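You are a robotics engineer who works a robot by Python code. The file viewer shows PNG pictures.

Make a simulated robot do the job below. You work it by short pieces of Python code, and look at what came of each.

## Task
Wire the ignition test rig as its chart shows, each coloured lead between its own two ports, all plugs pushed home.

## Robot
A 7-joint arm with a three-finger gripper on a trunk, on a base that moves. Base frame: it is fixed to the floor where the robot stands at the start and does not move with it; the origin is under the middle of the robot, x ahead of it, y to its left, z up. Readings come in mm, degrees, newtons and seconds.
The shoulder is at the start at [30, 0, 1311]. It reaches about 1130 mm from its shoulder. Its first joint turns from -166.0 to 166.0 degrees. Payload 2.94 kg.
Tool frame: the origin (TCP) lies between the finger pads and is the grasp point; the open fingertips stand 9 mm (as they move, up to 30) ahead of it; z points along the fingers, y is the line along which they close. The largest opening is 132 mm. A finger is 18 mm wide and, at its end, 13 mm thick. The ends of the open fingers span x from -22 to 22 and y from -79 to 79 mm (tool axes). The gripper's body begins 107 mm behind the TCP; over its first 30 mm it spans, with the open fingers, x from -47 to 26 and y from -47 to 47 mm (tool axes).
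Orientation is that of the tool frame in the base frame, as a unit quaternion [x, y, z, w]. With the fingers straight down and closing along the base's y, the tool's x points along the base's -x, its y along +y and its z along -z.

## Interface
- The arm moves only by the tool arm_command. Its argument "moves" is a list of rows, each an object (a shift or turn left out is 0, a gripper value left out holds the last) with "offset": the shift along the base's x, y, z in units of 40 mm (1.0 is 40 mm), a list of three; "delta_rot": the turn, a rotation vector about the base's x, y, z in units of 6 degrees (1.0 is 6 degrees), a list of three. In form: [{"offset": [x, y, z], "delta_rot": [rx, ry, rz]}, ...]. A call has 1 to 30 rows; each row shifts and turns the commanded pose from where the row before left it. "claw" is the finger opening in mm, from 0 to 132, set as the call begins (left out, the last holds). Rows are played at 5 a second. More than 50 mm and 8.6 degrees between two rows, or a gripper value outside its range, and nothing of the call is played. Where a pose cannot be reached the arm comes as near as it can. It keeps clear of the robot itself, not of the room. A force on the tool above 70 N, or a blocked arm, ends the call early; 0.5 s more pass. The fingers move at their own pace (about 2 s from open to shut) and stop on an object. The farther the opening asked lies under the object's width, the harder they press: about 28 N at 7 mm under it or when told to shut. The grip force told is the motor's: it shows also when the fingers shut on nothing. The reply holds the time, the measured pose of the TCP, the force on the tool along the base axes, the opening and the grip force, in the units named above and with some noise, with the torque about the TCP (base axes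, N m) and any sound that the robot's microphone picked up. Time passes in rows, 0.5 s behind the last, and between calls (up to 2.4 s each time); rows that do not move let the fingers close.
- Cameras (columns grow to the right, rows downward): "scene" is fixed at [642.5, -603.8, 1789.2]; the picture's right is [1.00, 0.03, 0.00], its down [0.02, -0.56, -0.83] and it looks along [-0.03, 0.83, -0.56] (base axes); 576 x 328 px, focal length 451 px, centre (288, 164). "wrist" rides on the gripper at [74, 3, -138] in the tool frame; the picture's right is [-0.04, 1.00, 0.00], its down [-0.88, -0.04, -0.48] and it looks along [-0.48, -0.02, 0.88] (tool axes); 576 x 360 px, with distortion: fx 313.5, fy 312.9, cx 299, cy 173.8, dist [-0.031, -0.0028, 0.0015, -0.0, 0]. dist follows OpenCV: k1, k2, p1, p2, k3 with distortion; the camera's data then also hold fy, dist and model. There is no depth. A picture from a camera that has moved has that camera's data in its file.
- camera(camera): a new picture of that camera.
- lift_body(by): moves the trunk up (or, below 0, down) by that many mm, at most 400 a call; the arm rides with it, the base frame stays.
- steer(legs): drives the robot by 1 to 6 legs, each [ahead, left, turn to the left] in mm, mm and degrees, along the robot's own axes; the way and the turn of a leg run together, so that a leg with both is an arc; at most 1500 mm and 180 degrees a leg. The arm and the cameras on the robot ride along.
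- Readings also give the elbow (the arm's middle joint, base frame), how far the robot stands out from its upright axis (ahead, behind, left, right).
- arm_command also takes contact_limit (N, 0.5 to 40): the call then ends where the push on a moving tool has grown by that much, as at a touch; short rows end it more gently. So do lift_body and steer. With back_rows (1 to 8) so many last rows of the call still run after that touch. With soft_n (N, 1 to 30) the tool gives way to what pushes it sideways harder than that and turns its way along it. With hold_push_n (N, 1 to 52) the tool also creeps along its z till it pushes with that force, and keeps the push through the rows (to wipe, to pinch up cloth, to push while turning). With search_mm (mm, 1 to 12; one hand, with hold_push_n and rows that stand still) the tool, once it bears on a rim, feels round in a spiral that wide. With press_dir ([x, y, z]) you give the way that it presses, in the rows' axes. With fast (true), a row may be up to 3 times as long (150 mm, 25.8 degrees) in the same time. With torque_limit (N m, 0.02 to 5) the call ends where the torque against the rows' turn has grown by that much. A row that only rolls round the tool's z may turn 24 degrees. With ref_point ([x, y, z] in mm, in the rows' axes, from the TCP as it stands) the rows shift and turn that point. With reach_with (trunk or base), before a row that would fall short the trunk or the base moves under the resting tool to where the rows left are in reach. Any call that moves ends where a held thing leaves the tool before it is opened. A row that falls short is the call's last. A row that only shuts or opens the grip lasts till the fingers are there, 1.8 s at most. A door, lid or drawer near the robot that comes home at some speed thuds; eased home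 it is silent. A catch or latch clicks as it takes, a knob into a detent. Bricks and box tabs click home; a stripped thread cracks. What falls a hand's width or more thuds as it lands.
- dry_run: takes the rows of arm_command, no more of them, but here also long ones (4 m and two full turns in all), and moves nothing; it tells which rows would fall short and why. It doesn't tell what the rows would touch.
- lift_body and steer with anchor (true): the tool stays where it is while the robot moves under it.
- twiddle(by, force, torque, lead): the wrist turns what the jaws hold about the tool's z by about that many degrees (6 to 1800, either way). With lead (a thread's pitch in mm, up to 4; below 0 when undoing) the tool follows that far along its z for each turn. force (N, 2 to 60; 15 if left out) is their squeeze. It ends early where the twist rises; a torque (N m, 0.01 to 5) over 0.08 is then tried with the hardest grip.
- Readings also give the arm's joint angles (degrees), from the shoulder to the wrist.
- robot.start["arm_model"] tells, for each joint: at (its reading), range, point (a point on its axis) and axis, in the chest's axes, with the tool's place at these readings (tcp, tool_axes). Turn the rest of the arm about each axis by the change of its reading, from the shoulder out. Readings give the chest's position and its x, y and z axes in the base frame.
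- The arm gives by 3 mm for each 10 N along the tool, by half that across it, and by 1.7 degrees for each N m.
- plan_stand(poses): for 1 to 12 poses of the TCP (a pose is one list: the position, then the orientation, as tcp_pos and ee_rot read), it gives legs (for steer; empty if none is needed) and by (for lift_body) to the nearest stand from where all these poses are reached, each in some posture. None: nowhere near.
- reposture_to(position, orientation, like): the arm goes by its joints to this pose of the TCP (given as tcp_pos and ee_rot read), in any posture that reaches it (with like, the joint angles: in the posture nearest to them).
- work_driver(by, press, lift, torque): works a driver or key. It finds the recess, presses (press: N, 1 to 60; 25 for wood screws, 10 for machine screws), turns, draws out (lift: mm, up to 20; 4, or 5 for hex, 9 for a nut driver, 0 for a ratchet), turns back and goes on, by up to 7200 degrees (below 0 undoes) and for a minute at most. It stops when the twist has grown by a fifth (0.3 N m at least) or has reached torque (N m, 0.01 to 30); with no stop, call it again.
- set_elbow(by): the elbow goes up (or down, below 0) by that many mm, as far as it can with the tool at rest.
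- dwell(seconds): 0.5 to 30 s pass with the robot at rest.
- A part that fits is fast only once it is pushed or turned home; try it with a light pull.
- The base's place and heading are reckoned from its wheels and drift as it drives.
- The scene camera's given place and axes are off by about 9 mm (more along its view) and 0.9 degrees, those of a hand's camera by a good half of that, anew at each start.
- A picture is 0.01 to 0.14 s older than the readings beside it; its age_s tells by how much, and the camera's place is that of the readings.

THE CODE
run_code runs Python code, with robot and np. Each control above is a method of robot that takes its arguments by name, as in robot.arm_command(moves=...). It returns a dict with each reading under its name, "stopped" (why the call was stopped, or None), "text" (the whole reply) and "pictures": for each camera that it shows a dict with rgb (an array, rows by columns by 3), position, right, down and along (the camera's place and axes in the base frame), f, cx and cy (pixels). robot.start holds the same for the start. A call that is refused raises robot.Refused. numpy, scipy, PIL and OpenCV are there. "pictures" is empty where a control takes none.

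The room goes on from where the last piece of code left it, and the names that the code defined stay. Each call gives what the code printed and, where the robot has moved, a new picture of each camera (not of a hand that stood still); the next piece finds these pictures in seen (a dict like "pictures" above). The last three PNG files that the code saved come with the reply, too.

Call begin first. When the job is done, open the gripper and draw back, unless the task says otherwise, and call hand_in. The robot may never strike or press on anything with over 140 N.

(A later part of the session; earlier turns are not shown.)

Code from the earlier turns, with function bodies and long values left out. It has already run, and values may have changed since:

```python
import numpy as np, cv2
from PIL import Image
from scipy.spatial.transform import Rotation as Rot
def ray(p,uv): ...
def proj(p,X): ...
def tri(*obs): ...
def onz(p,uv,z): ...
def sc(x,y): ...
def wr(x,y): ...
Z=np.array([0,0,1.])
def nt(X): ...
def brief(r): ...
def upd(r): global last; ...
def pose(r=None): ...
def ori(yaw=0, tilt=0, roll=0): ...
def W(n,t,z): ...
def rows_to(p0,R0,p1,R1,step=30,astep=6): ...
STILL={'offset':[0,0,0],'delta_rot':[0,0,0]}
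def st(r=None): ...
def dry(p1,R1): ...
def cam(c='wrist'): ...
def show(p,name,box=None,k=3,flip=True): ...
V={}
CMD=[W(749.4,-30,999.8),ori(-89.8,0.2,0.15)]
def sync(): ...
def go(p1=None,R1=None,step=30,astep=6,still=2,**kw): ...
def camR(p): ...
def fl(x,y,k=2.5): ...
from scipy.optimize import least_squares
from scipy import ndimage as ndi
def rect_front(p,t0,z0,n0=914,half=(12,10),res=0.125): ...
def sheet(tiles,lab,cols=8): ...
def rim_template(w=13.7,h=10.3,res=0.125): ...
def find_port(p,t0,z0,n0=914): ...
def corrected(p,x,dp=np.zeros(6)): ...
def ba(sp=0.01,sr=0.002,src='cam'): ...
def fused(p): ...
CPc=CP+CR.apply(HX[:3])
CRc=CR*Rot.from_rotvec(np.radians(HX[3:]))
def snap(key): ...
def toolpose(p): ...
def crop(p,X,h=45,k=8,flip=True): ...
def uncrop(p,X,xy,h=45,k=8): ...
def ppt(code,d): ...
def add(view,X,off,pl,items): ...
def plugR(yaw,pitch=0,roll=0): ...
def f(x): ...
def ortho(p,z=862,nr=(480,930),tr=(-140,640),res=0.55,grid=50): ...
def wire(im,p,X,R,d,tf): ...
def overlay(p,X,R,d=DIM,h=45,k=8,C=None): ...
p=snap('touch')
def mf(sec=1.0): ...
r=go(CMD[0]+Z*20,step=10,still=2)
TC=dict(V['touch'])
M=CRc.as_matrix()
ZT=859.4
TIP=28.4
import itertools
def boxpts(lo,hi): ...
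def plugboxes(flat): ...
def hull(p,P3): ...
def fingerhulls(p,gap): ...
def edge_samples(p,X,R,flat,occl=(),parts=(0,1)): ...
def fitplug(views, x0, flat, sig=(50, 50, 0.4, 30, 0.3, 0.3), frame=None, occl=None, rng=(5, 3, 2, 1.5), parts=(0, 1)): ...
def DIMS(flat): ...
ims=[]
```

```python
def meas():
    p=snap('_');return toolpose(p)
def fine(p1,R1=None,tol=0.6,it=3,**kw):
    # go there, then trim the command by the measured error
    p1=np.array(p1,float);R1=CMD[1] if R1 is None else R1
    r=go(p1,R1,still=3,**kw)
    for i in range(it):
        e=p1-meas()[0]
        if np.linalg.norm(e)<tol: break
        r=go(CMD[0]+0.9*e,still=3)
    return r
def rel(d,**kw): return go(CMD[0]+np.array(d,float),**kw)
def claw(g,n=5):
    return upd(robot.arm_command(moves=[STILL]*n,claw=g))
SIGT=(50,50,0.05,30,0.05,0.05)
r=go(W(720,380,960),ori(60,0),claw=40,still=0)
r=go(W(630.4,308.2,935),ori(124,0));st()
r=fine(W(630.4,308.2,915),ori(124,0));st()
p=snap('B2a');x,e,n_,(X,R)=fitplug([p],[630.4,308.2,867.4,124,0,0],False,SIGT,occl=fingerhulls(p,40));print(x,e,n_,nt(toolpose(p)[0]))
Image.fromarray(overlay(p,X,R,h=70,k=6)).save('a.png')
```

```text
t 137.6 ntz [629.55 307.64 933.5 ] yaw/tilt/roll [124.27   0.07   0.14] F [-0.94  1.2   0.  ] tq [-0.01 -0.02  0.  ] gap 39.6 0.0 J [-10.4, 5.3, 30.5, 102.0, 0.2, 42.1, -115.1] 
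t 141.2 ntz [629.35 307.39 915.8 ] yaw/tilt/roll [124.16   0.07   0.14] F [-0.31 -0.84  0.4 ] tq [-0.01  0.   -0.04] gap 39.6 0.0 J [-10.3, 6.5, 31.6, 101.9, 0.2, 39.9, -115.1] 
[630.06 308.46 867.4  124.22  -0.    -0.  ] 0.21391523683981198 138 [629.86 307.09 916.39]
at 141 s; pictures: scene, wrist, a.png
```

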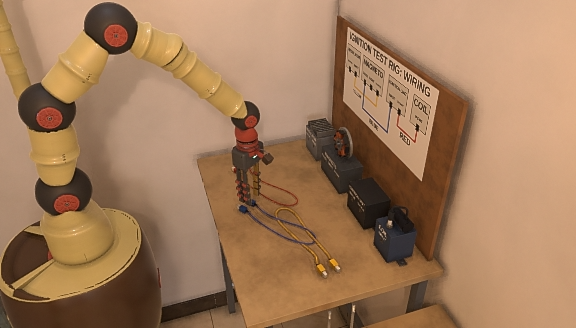

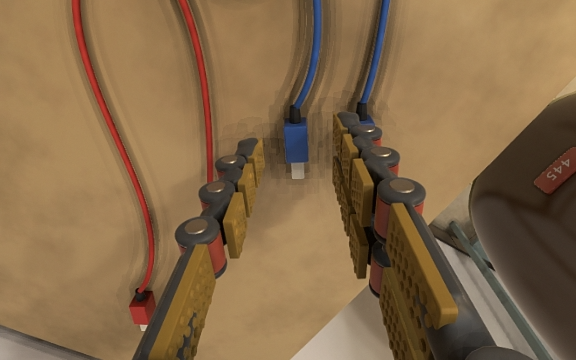

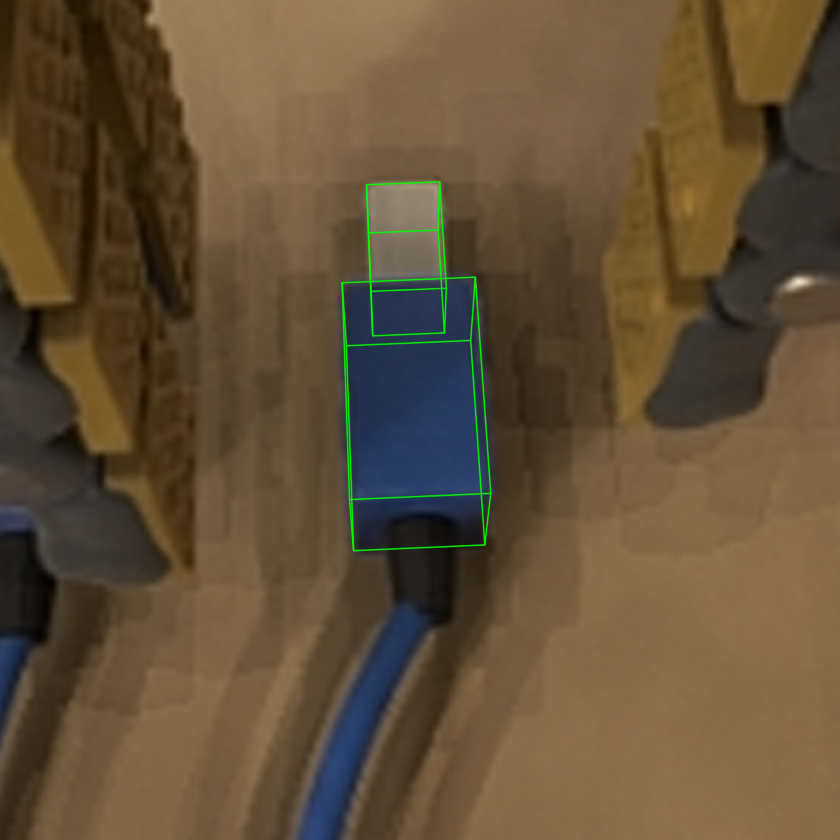

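```python
def trim(p1,tol=0.6,it=4,gain=1.0,vb=True,**kw):
    for i in range(it):
        e=p1-meas()[0]
        if vb: print('  err',nt(e),'cmd-target',nt(CMD[0]-p1))
        if np.linalg.norm(e)<tol: break
        r=go(CMD[0]+gain*e,still=3,**kw)
claw(26)
tg=W(630.1,308.4,898.3)
r=rel(tg-meas()[0],step=5,contact_limit=5);trim(tg)
st();r=claw(8,6);st();p=snap('B2g');print(nt(toolpose(p)[0]))
Image.fromarray(crop(p,W(630,308,867),70,6)).save('a.png')
```

```text
err [-1.93  0.42  1.62] cmd-target [ 0.18 -0.27 -1.93]
  err [1.1  0.73 0.33] cmd-target [-1.75  0.15 -0.31]
  err [ 0.37 -0.31 -2.04] cmd-target [-0.65  0.87  0.02]
  err [-0.2   0.09  1.49] cmd-target [-0.28  0.57 -2.02]
t 147.8 ntz [630.27 307.27 898.8 ] yaw/tilt/roll [124.16   0.04   0.25] F [-0.04 -0.41 -0.5 ] tq [-0.01 -0.01 -0.02] gap 25.9 0.1 J [-10.5, 7.7, 32.6, 101.8, 0.1, 37.9, -114.9] 
t 149.8 ntz [628.69 307.32 897.8 ] yaw/tilt/roll [124.05   0.15   0.29] F [1.2  0.09 2.9 ] tq [ 0.   -0.02  0.03] gap 13.8 22.2 J [-10.5, 7.7, 32.6, 101.8, -0.1, 38.0, -114.7] 
[628.99 307.5  897.89]
at 150 s; pictures: scene, wrist, a.png
```

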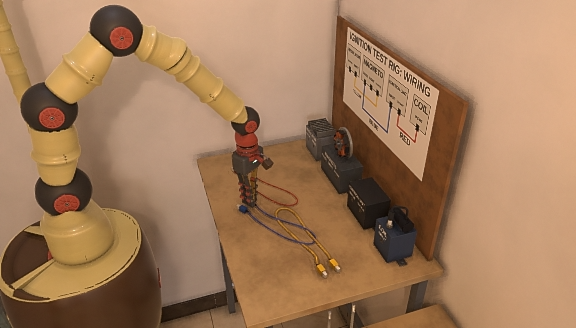

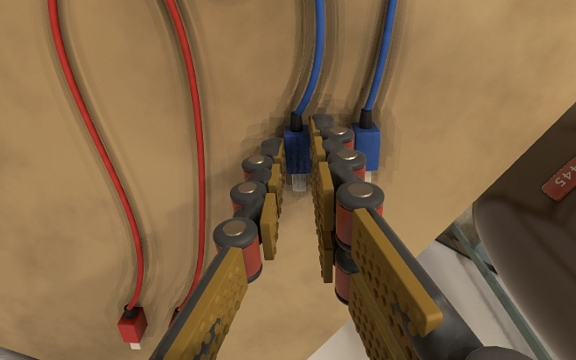

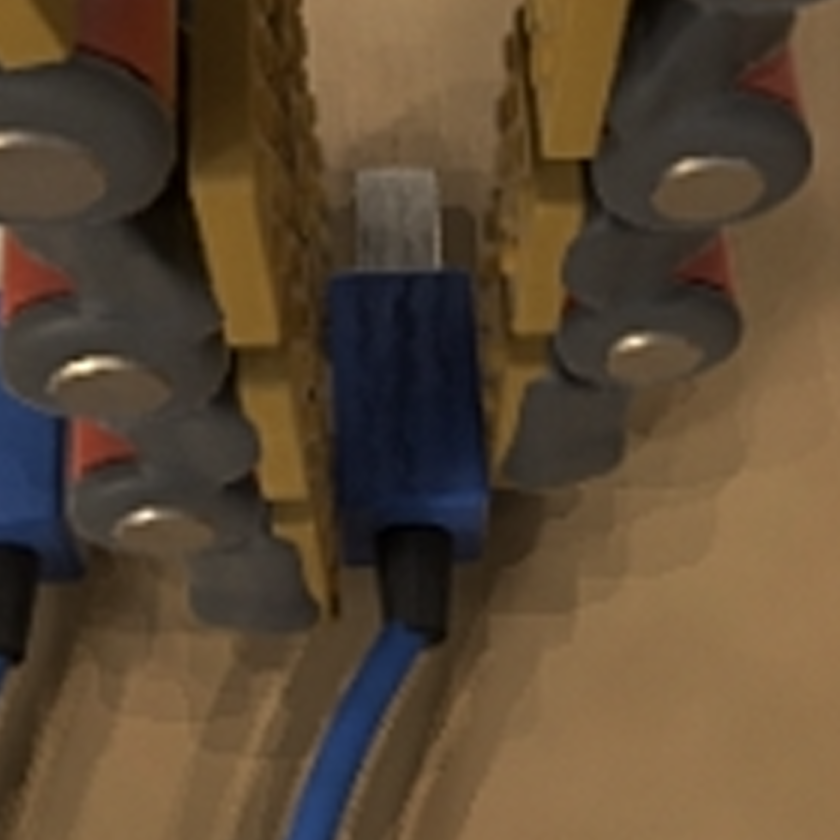

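```python
def inhand(p,flat,x0=None,gap=None):
    tp,R=toolpose(p);fr=(tp,R*Rot.from_quat([0,1,0,0]))   # x forward, y left, z up for an upright tool
    x,e,n_,(X,Rp)=fitplug([p],x0,flat,(3,0.3,0.15,2,1.5,0.5),frame=fr,occl=[],rng=(3,2,1.5))
    return x,e,n_,X,Rp
r=rel(Z*30,step=10);st()
r=go(W(680,300,1010),ori(100,0),step=20);st()
show(cam('scene'),'a.png',box=(190,100,430,300),k=5,flip=False)
r=go(W(815,385,990),ori(20,0),step=15,astep=5);st()
show(cam('scene'),'b.png',box=(190,100,430,300),k=5,flip=False)
```

```text
t 150.9 ntz [629.66 308.24 927.3 ] yaw/tilt/roll [124.16   0.08   0.51] F [ 0.61 -0.65 -0.2 ] tq [ 0.02  0.   -0.02] gap 13.8 21.8 J [-10.6, 5.8, 30.9, 101.8, 0.0, 41.7, -114.6] 
t 152.4 ntz [ 679.91  300.3  1011.2 ] yaw/tilt/roll [100.21   0.24   0.27] F [ 0.39  0.49 -1.2 ] tq [0.01 0.01 0.01] gap 13.8 22.6 J [-8.7, 7.7, 24.5, 93.7, 0.3, 54.1, -92.8] 
t 156.4 ntz [814.92 384.88 990.5 ] yaw/tilt/roll [20.15  0.43 -0.16] F [-0.36 -0.4  -0.6 ] tq [-0.01  0.01 -0.03] gap 13.8 22.1 J [-14.2, 28.9, 18.5, 70.5, -0.1, 61.3, -7.0]
at 156 s; pictures: scene, wrist, a.png, b.png
```

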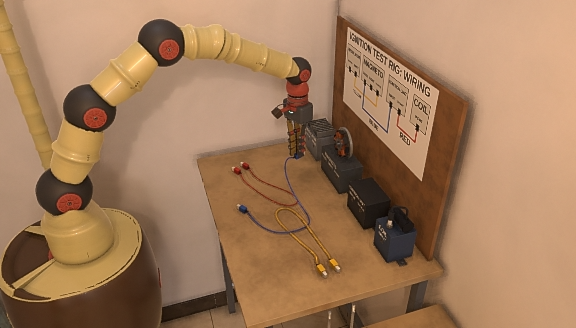

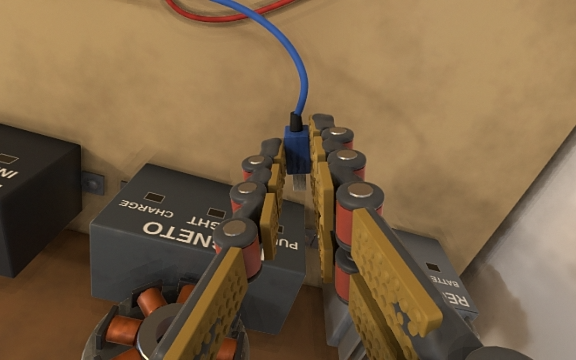

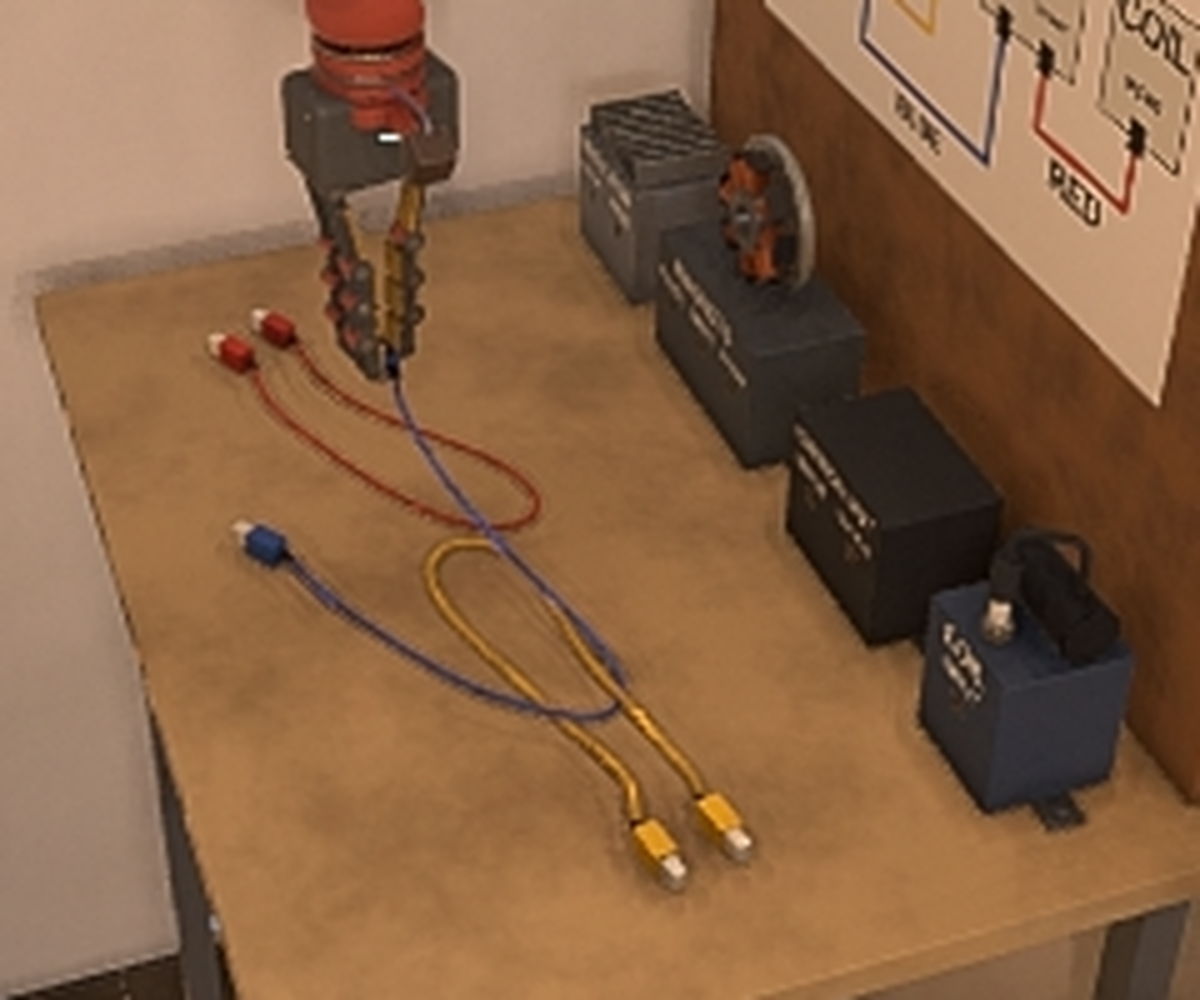

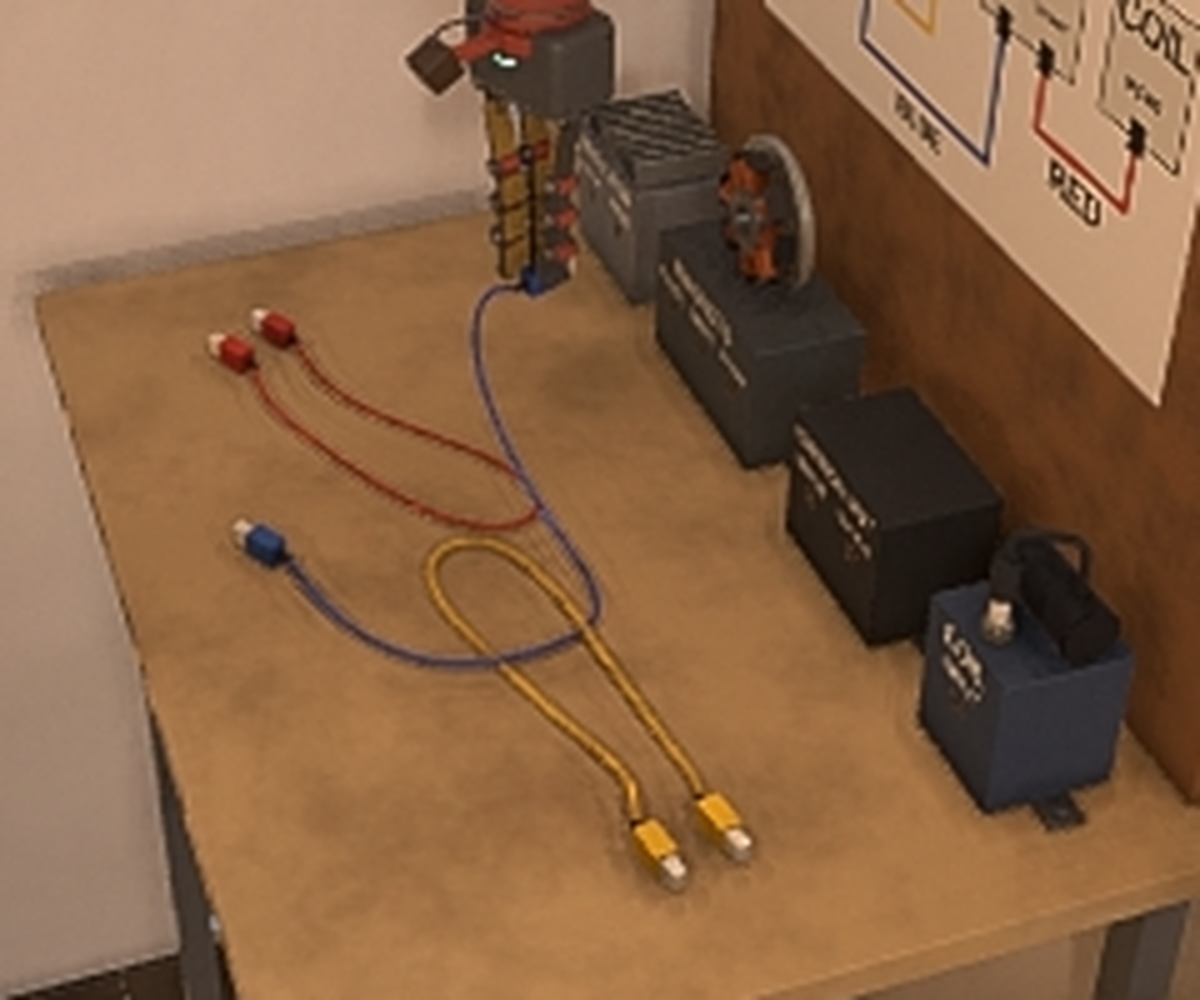

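```python
def tool_at(Xw,ptool,R): return Xw-R.apply(ptool)
HB=897.9-ZT
r=go(W(822,395,925),ori(10,0),step=15);st()
R=ori(10,0,-30);piv=np.array([0,7,HB])
r=go(tool_at(W(822,402,ZT+10),piv,R),R,step=10,astep=5);st()
r=rel(-Z*16,step=1,still=0,contact_limit=2);st()
p=snap('f1');tp,Rt=toolpose(p);print(nt(tp+Rt.apply(piv)),mf())
Image.fromarray(crop(p,tp+Rt.apply([0,0,30]),70,6)).save('a.png')
```

```text
t 158.2 ntz [822.27 393.26 923.2 ] yaw/tilt/roll [10.18  0.19 -0.17] F [-0.59 -0.74  0.5 ] tq [-0.05 -0.    0.  ] gap 13.8 21.9 J [-14.9, 33.2, 20.7, 69.6, -0.2, 56.1, 3.7] 
t 160.3 ntz [819.23 414.84 905.2 ] yaw/tilt/roll [  9.94   0.34 -29.96] F [ 0.99  0.38 -0.7 ] tq [ 0.03 -0.    0.05] gap 13.8 22.0 J [-27.1, 40.4, 20.5, 64.2, -31.5, 66.8, 31.7] 
STOPPED stopped in row 12: the force on the tool changed by as much as was asked; the commanded pose now lies on the row's line, as far along as the tool got
t 163.1 ntz [819.64 414.79 896.7 ] yaw/tilt/roll [  9.94   0.34 -29.96] F [ 0.32 -0.01  0.2 ] tq [ 0.02  0.   -0.03] gap 13.8 22.8 J [-27.1, 40.8, 20.8, 64.2, -31.7, 66.1, 32.2] stopped in row 12: the force on the tool changed by as much as was asked; the commanded pose now lies on the row's line, as far along as the tool got
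[821.7  402.1  859.29] [ 0.14 -0.13 -0.04]
at 164 s; pictures: scene, wrist, a.png
```

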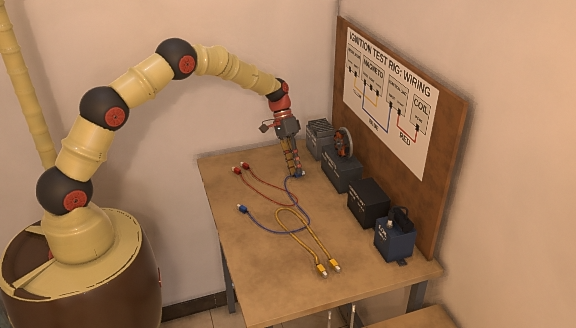

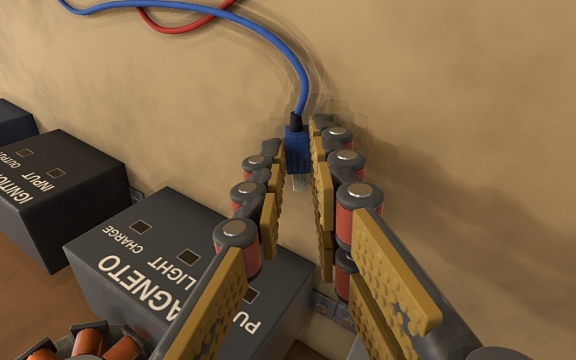

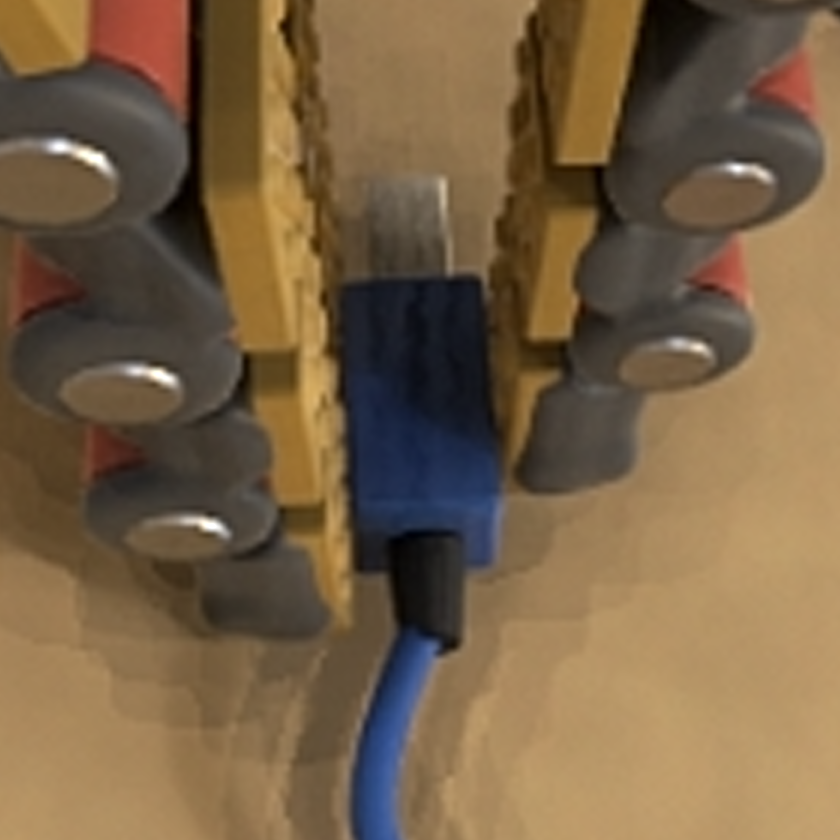

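```python
LF=plugR(10).apply([0,1,0]);C=W(822,405,868)
ims=[]
rel(-Z*0.5,still=0)
claw(19,4);st();ims.append(crop(snap('f2'),C,45,5))
rel(LF*5+Z*1.0,step=1.5);ims.append(crop(snap('f3'),C,45,5))
rel(LF*5+Z*0.5,step=1.5);ims.append(crop(snap('f4'),C,45,5))
rel(LF*6,step=1.5);ims.append(crop(snap('f5'),C,45,5));st()
rel(LF*6,step=1.5);ims.append(crop(snap('f6'),C,45,5));st()
rel(LF*4,step=1.5);ims.append(crop(snap('f7'),C,45,5));st()
Image.fromarray(sheet(ims,range(6),3)).save('a.png')
```

```text
t 165.9 ntz [819.37 415.21 896.8 ] yaw/tilt/roll [  9.97   0.22 -29.94] F [ 0.09 -0.03 -0.4 ] tq [-0.05  0.01  0.02] gap 19.2 0.1 J [-27.1, 40.9, 20.8, 64.1, -31.6, 66.3, 32.1] 
t 169.8 ntz [815.72 431.36 898.4 ] yaw/tilt/roll [ 10.     0.09 -29.91] F [-0.08  0.35 -0.3 ] tq [-0.02 -0.02  0.01] gap 19.2 0.2 J [-28.3, 41.5, 20.3, 63.2, -31.2, 67.3, 32.7] 
t 171.1 ntz [814.03 436.89 898.7 ] yaw/tilt/roll [  9.97   0.22 -29.94] F [ 0.09 -0.03 -0.3 ] tq [ 0.   -0.02  0.01] gap 19.2 0.1 J [-28.8, 41.7, 20.2, 62.9, -31.0, 67.7, 32.9] 
t 172.2 ntz [814.13 441.22 897.6 ] yaw/tilt/roll [  9.96   0.25 -29.83] F [0.63 0.83 0.7 ] tq [0.   0.01 0.02] gap 19.2 0.1 J [-29.1, 42.0, 20.1, 62.6, -30.9, 68.0, 33.0]
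at 172 s; pictures: scene, wrist, a.png
```

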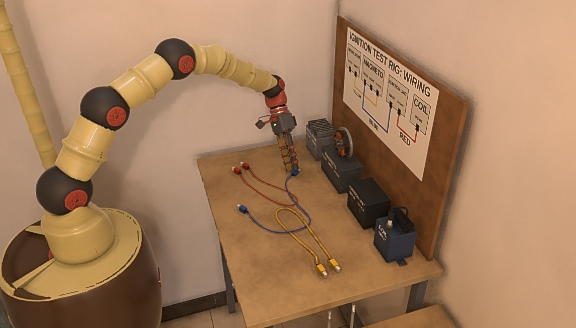

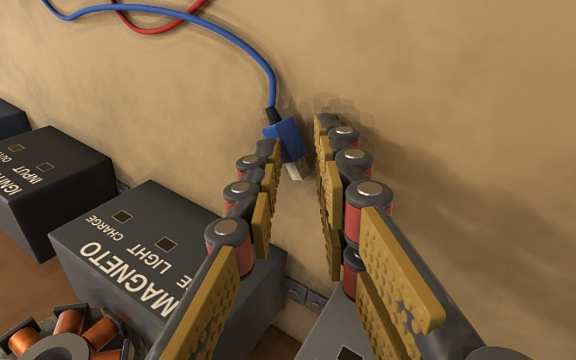

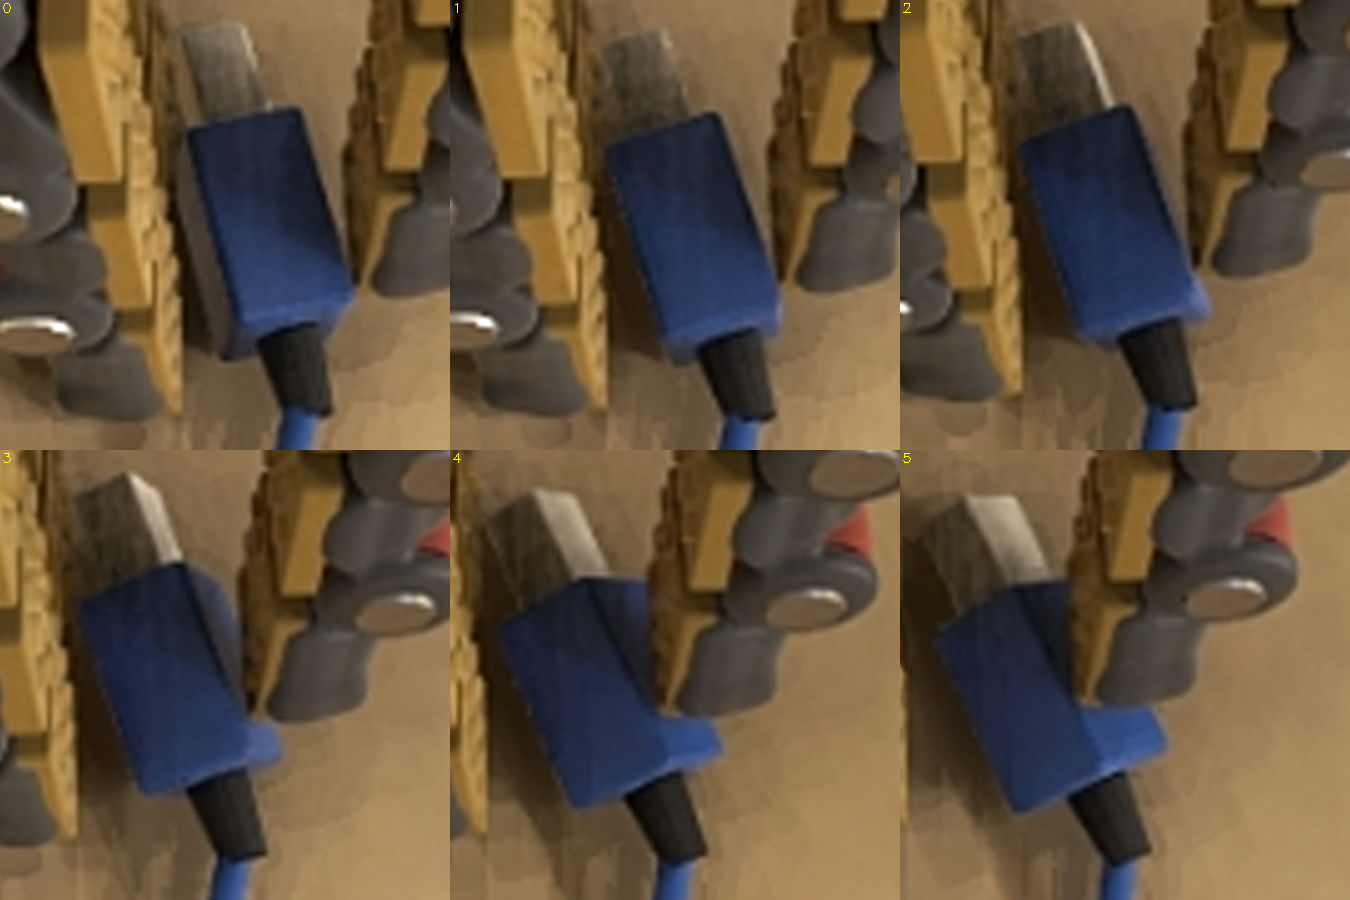

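```python
ims=[]
for k,r0 in [('f2',-15),('f3',-28),('f4',-40),('f5',-55),('f6',-70),('f7',-80)]:
    p=V[k];best=None
    for dr in(-10,0,10):
      for t0 in (401,405,409):
        ro=np.radians(abs(r0+dr));zc=ZT+7*np.sin(ro)+8*abs(np.cos(ro))
        o=fitplug([p],[822,t0,zc,28,0,r0+dr],False,(10,10,0.3,15,0.3,10),occl=fingerhulls(p,19),rng=(5,3,1.5))
        if best is None or o[1]<best[1]: best=o
    print(k,best[:3]);ims.append(overlay(p,*best[3],h=45,k=5,C=C))
Image.fromarray(sheet(ims,range(6),3)).save('a.png')
```

```text
f2 (array([819.14, 407.26, 869.61,  34.08,  -0.02, -18.75]), np.float64(0.5257425285839242), 26)
f3 (array([819.94, 401.98, 869.07,  27.31,   0.06, -35.38]), np.float64(0.34054900935852905), 114)
f4 (array([820.43, 405.1 , 869.82,  27.15,   0.03, -52.98]), np.float64(0.4317695049186115), 62)
f5 (array([818.12, 411.01, 869.5 ,  28.59,  -0.01, -49.94]), np.float64(0.4250313152862201), 118)
f6 (array([827.08, 399.2 , 867.69,  37.09,   0.  , -78.67]), np.float64(0.4994071554762871), 49)
f7 (array([820.41, 408.51, 868.71,  35.17,  -0.  , -62.41]), np.float64(0.5851990582054372), 35)
at 172 s; pictures: a.png
```

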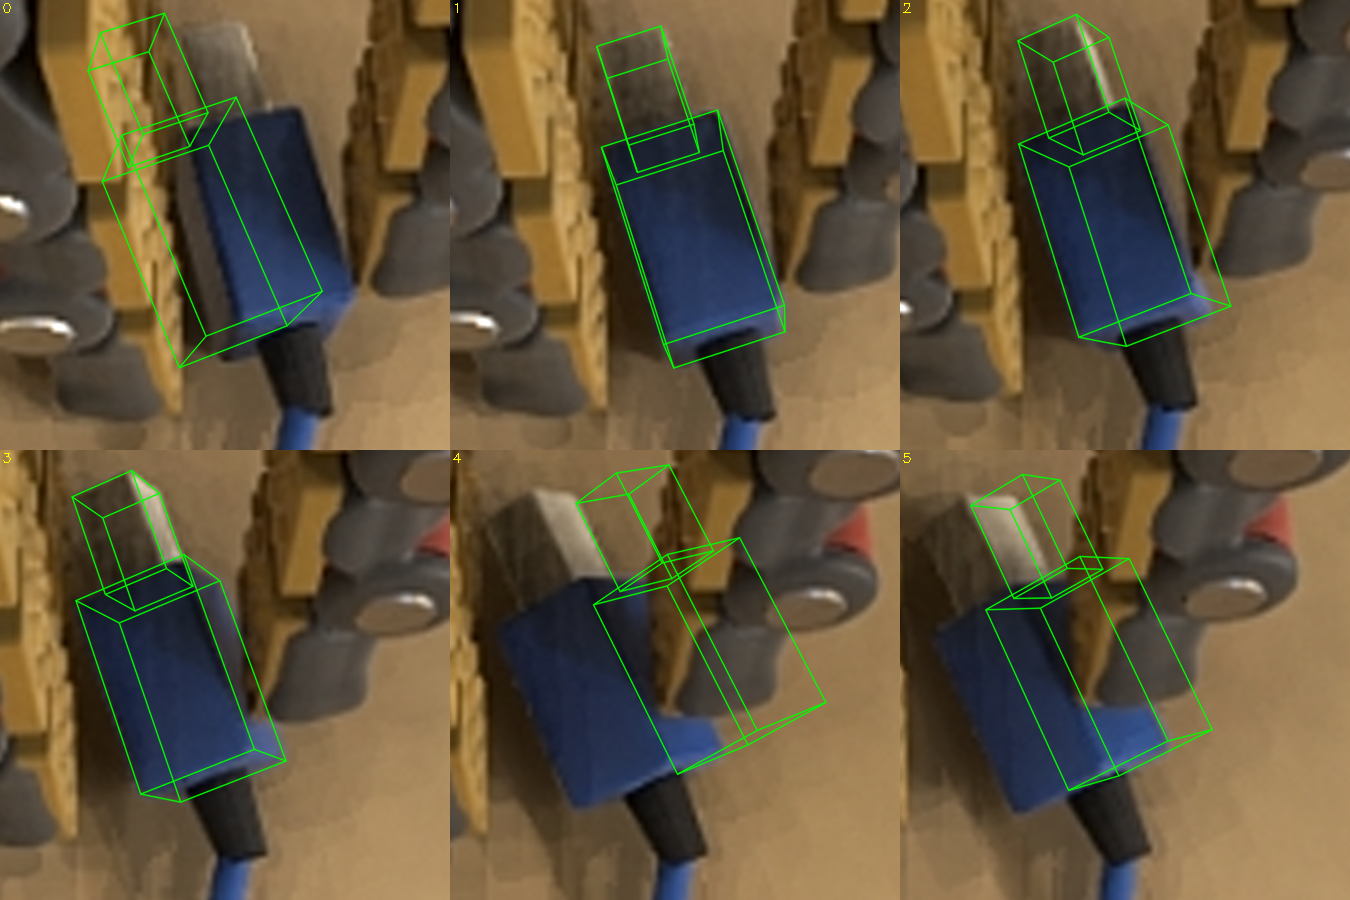

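```python
def manual(p,C,h,k,items,x0,flat=False,sig=(50,50,3,50,3,50)):
    uv=np.array([uncrop(p,C,xy,h,k) for c,xy in items]);P=np.array([ppt(c,DIMS(flat)) for c,xy in items]);x0=np.array(x0,float)
    o=least_squares(lambda x:np.r_[(proj(p,W(*x[:3])+plugR(*x[3:]).apply(P))-uv).ravel(),(x-x0)/np.array(sig)],x0);return o.x,np.sqrt((o.fun[:-6]**2).mean())
it=[(('f',1,1,'b'),(38,187)),(('f',-1,1,'b'),(115,135)),(('r',1,1,'b'),(118,362)),(('r',-1,1,'b'),(200,310)),(('r',-1,-1,'b'),(268,298)),(('t',1,1,'n'),(15,90)),(('t',-1,1,'n'),(65,47)),(('t',-1,-1,'n'),(115,47))]
x,e=manual(V['f7'],C,45,5,it,[820,415,868,35,0,-70]);print(x,e)
o=fitplug([V['f7']],x,False,(10,10,1,15,1,10),occl=fingerhulls(V['f7'],19),rng=(2,1.5));print(o[:3])
Image.fromarray(overlay(V['f7'],*o[3],h=45,k=8)).save('a.png')
tp,Rt=toolpose(V['f7']);print(nt(tp+Rt.apply([9,-9.6,28.4])),nt(tp+Rt.apply([9,-22,28.4])))
```

```text
[817.73 412.52 864.48  34.46   2.39 -71.8 ] 0.6451714699691553
(array([816.97, 413.44, 865.76,  34.09,   1.95, -72.11]), np.float64(0.21324502994346808), 97)
[808.87 417.08 878.16] [810.74 406.49 884.34]
at 172 s; pictures: a.png
```

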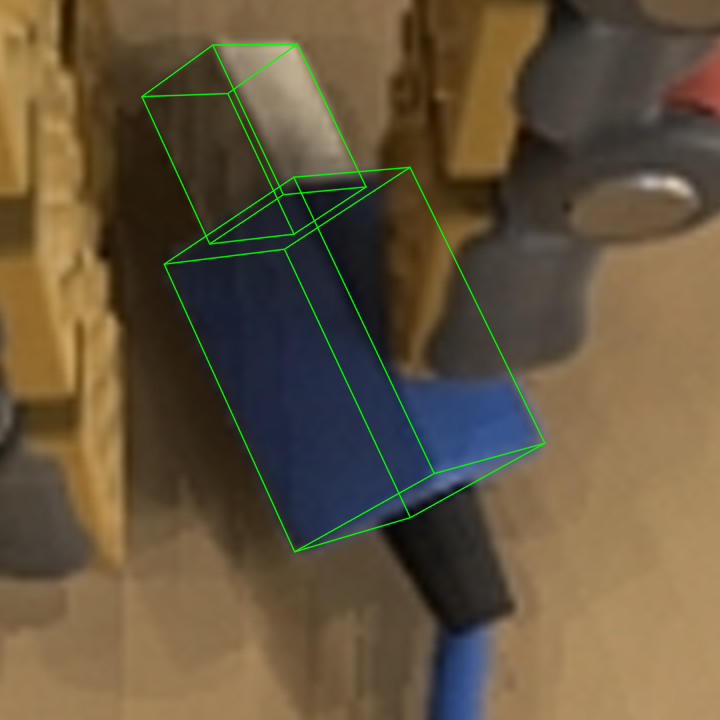

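```python
def about(ptool,R1,shift=np.zeros(3),n=6,**kw):
    # turn the tool to R1 about a tool-frame point, shifting that point meanwhile
    p0,R0=CMD;X0=p0+R0.apply(ptool);rv=(R1*R0.inv()).as_rotvec();rows=[];pp=p0
    for i in range(1,n+1):
        Ri=Rot.from_rotvec(rv*i/n)*R0;pi=X0+shift*i/n-Ri.apply(ptool)
        rows.append({'offset':list((pi-pp)/40),'delta_rot':list(np.degrees(rv)/n/6)});pp=pi
    r=upd(robot.arm_command(moves=rows+[STILL]*2,**kw))
    if r['stopped'] or 'out of reach' in r['text']: print(r['text']);sync()
    else: CMD[0]=pp;CMD[1]=R1
    return r
E=np.array([0,-9.6,28.4]);ims=[];C=W(818,414,868)
about(E,ori(10,0,-20),LF*2-Z*1.5,n=5);ims.append(crop(snap('f8'),C,45,5));st()
about(E,ori(10,0,-5),LF*2-Z*1.5,n=7);ims.append(crop(snap('f9'),C,45,5));st()
r=rel(LF*2-Z*3,step=0.7,contact_limit=1.5);ims.append(crop(snap('f10'),C,45,5));st()
tp,Rt=toolpose(V['f10']);print(nt(tp+Rt.apply(E)))
Image.fromarray(sheet(ims,range(6),3)).save('a.png')
```

```text
t 174.1 ntz [815.08 439.17 899.6 ] yaw/tilt/roll [ 10.23  -0.22 -20.12] F [ 0.09  0.82 -0.3 ] tq [-0.01  0.03 -0.03] gap 19.2 0.2 J [-25.8, 39.1, 20.3, 64.8, -21.9, 62.7, 25.8] 
t 176.0 ntz [815.26 435.9  903.1 ] yaw/tilt/roll [10.32 -0.08 -5.09] F [ 0.7   0.17 -0.1 ] tq [-0.03  0.    0.  ] gap 19.2 0.0 J [-20.1, 35.5, 21.0, 67.8, -6.1, 56.2, 12.2] 
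STOPPED stopped in row 5: the force on the tool changed by as much as was asked; the commanded pose now lies on the row's line, as far along as the tool got
t 177.5 ntz [815.97 435.22 902.  ] yaw/tilt/roll [10.32 -0.08 -5.09] F [0.41 1.13 0.6 ] tq [-0.01  0.   -0.01] gap 19.2 0.0 J [-20.1, 35.5, 21.1, 67.9, -6.1, 56.0, 12.3] stopped in row 5: the force on the tool changed by as much as was asked; the commanded pose now lies on the row's line, as far along as the tool got
[817.56 423.16 873.88]
at 178 s; pictures: scene, wrist, a.png
```

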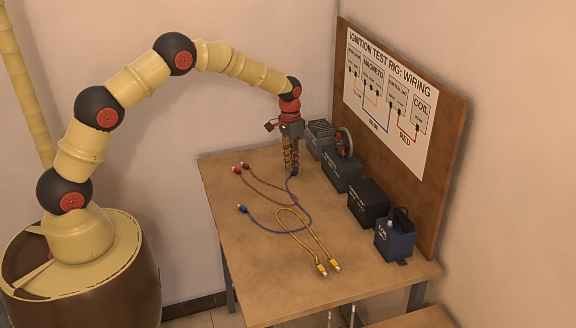

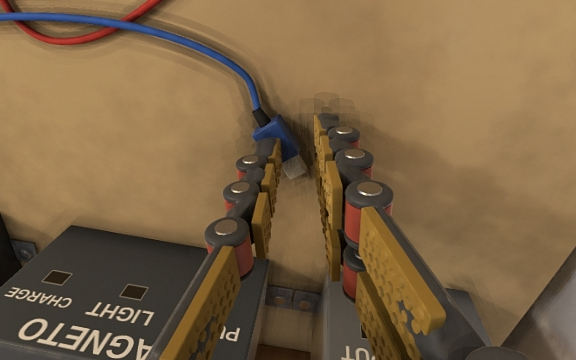

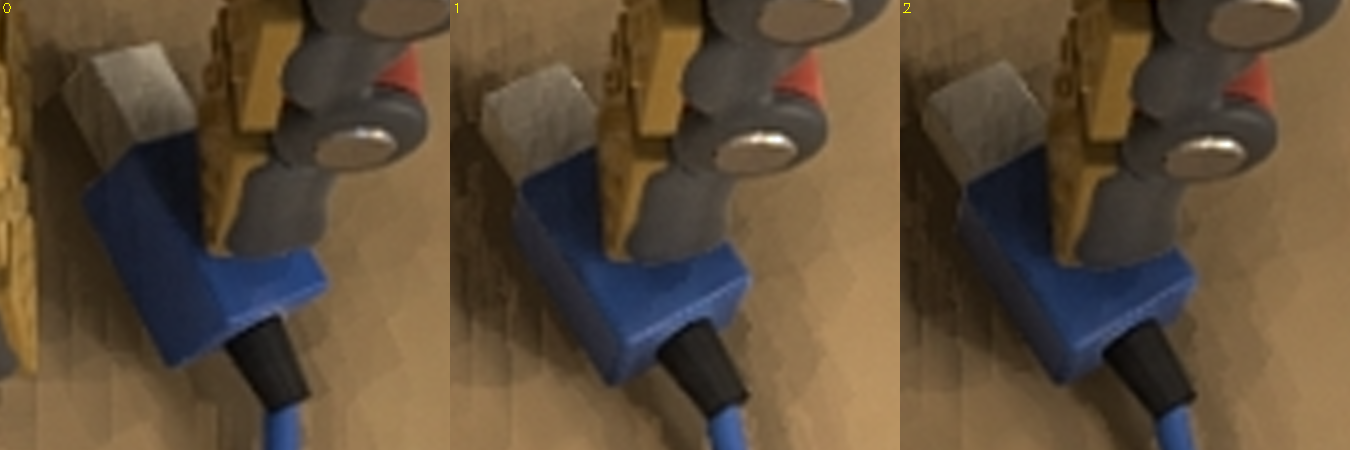

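```python
ims=[]
rel(Z*2,step=1);ims.append(crop(snap('f11'),C,45,5))
rel(Z*2,step=1);ims.append(crop(snap('f12'),C,45,5))
mf(2);ims.append(crop(snap('f13'),C,45,5));st()
Image.fromarray(sheet(ims,range(6),3)).save('a.png')
```

```text
t 181.6 ntz [815.24 434.1  905.7 ] yaw/tilt/roll [10.32 -0.08 -5.09] F [-0.31 -0.84  0.4 ] tq [ 0.01  0.02 -0.02] gap 19.2 0.0 J [-20.1, 35.3, 21.0, 67.9, -6.1, 56.3, 12.2]
at 182 s; pictures: scene, wrist, a.png
```

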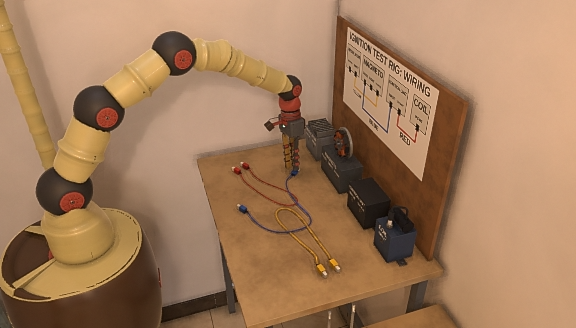

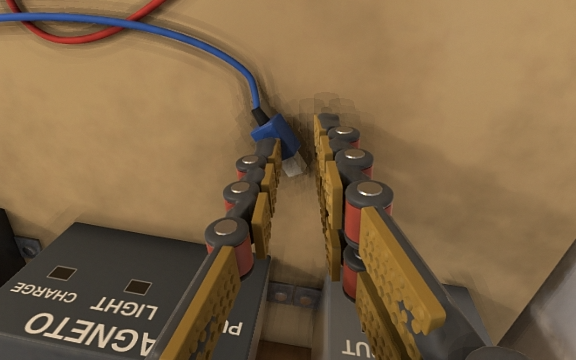

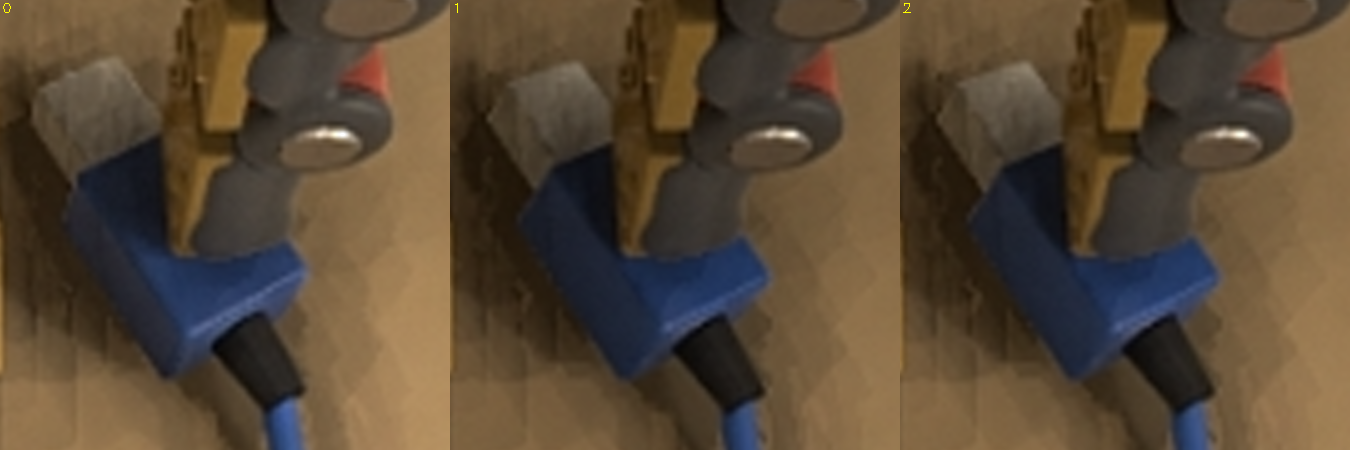

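```python
TH=np.array([0,-16,28.4])
def thumb(): 
    return CMD[0]+CMD[1].apply(TH)
ims=[]
about(E,ori(10,0,-1),LF*1-Z*3,n=4)
r=rel(-Z*4,step=0.7,contact_limit=2);r=rel(-Z*0.7);st();print(mf(),nt(thumb()));ims.append(crop(snap('f14'),thumb(),60,4))
about(TH,ori(55,0,-1),W(-35,20,0),n=12);st();print(mf());ims.append(crop(snap('f15'),thumb(),60,4))
rel(Z*4.5,step=1.5);mf(1);ims.append(crop(snap('f16'),thumb(),60,4));st()
Image.fromarray(sheet(ims,range(6),3)).save('a.png')
```

```text
STOPPED stopped in row 3: the force on the tool changed by as much as was asked; the commanded pose now lies on the row's line, as far along as the tool got
t 184.7 ntz [815.21 434.32 903.7 ] yaw/tilt/roll [ 9.71 -0.21 -1.25] F [-0.17 -0.47  1.1 ] tq [ 0.   -0.02 -0.01] gap 19.2 0.0 J [-18.6, 35.2, 21.2, 68.1, -1.3, 55.5, 8.5] 
[0.01 0.01 0.72] [818.   417.89 874.86]
t 188.6 ntz [770.   446.69 902.8 ] yaw/tilt/roll [54.85  0.18 -0.71] F [ 0.88 -0.22 -0.1 ] tq [ 0.04  0.01 -0.01] gap 19.2 0.1 J [-20.5, 28.7, 24.3, 75.6, -0.7, 50.5, -35.0] 
[0.06 0.15 0.05]
t 191.7 ntz [769.35 448.11 907.2 ] yaw/tilt/roll [54.68  0.11 -0.8 ] F [-0.75  0.28 -0.6 ] tq [-0.01 -0.02  0.01] gap 19.2 0.0 J [-20.6, 28.4, 24.1, 75.7, -0.7, 51.0, -34.9]
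at 192 s; pictures: scene, wrist, a.png
```

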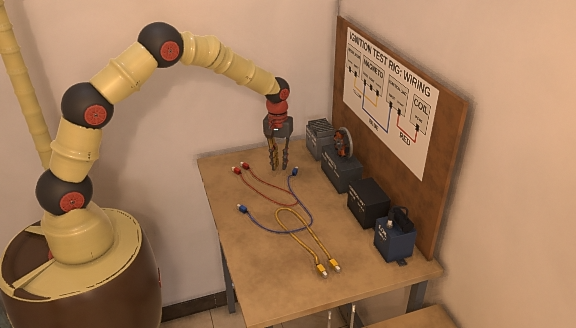

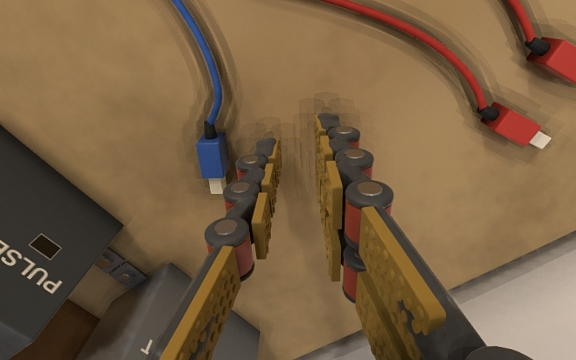

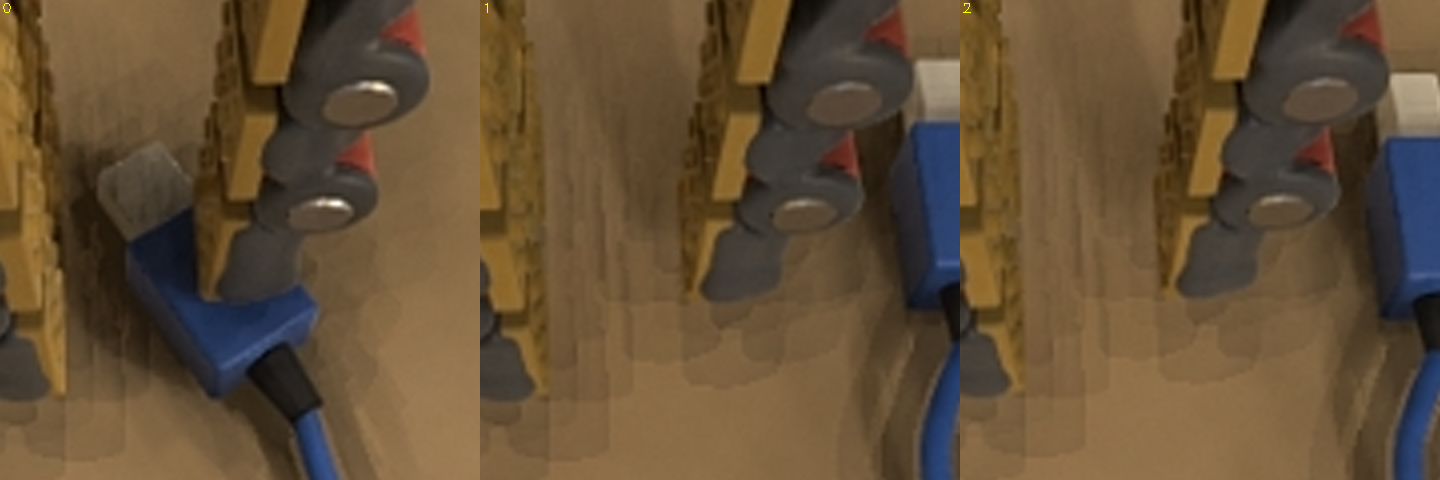

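```python
def colmask(p,col):
    h=cv2.cvtColor(p['rgb'],cv2.COLOR_RGB2HSV).astype(int);H,S_,V_=h[...,0],h[...,1],h[...,2]
    if col=='b': return (H>100)&(H<125)&(S_>120)&(V_>30)
    if col=='r': return ((H<6)|(H>172))&(S_>160)&(V_>50)
    if col=='y': return (H>16)&(H<30)&(S_>185)&(V_>110)
def findplug(p,col,guess,yaw,flat=False,gap=None,rad=40):
    # coarse search of (n,t,yaw) by the colour blob of the body, then the edge fit
    m=colmask(p,col).astype(np.uint8);m=cv2.morphologyEx(m,cv2.MORPH_OPEN,cv2.getStructuringElement(cv2.MORPH_ELLIPSE,(11,11)))
    nl,lb,stt,cen=cv2.connectedComponentsWithStats(m);zc=ZT+(7 if flat else 8)
    cands=[(np.linalg.norm(nt(onz(p,cen[i],zc))[:2]-guess),i) for i in range(1,nl) if stt[i,4]>200]
    d,i=min(cands);c=nt(onz(p,cen[i],zc));blob=lb==i
    best=[]
    for y in np.arange(yaw-rad,yaw+rad+1,4):
        mm=np.zeros_like(m);cv2.fillConvexPoly(mm,np.round(hull(p,W(*c)+plugR(y).apply(boxpts(*plugboxes(flat)[0])))*16).astype(np.int32),1,8,4)
        best.append(((mm.astype(bool)&blob).sum()/(mm.astype(bool)|blob).sum(),y))
    iou,y=max(best)
    o=fitplug([p],[c[0],c[1],zc,y,0,0],flat,(50,50,0.03,30,0.03,0.03),occl=fingerhulls(p,gap) if gap else None,rng=(3,2,1.5))
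    print('plug',o[0],'rms %.2f n %d iou %.2f d %.0f'%(o[1],o[2],iou,d));return o
r=rel(Z*15,claw=40);r=go(W(808,420,918),ori(58,0),still=3);p=snap('B2b')
o=findplug(p,'b',[810,420],58,gap=40)
Image.fromarray(overlay(p,*o[3],h=90,k=5)).save('a.png')
```

```text
plug [816.03 421.24 867.4   52.9    0.     0.  ] rms 0.18 n 133 iou 0.65 d 8
at 194 s; pictures: scene, wrist, a.png
```

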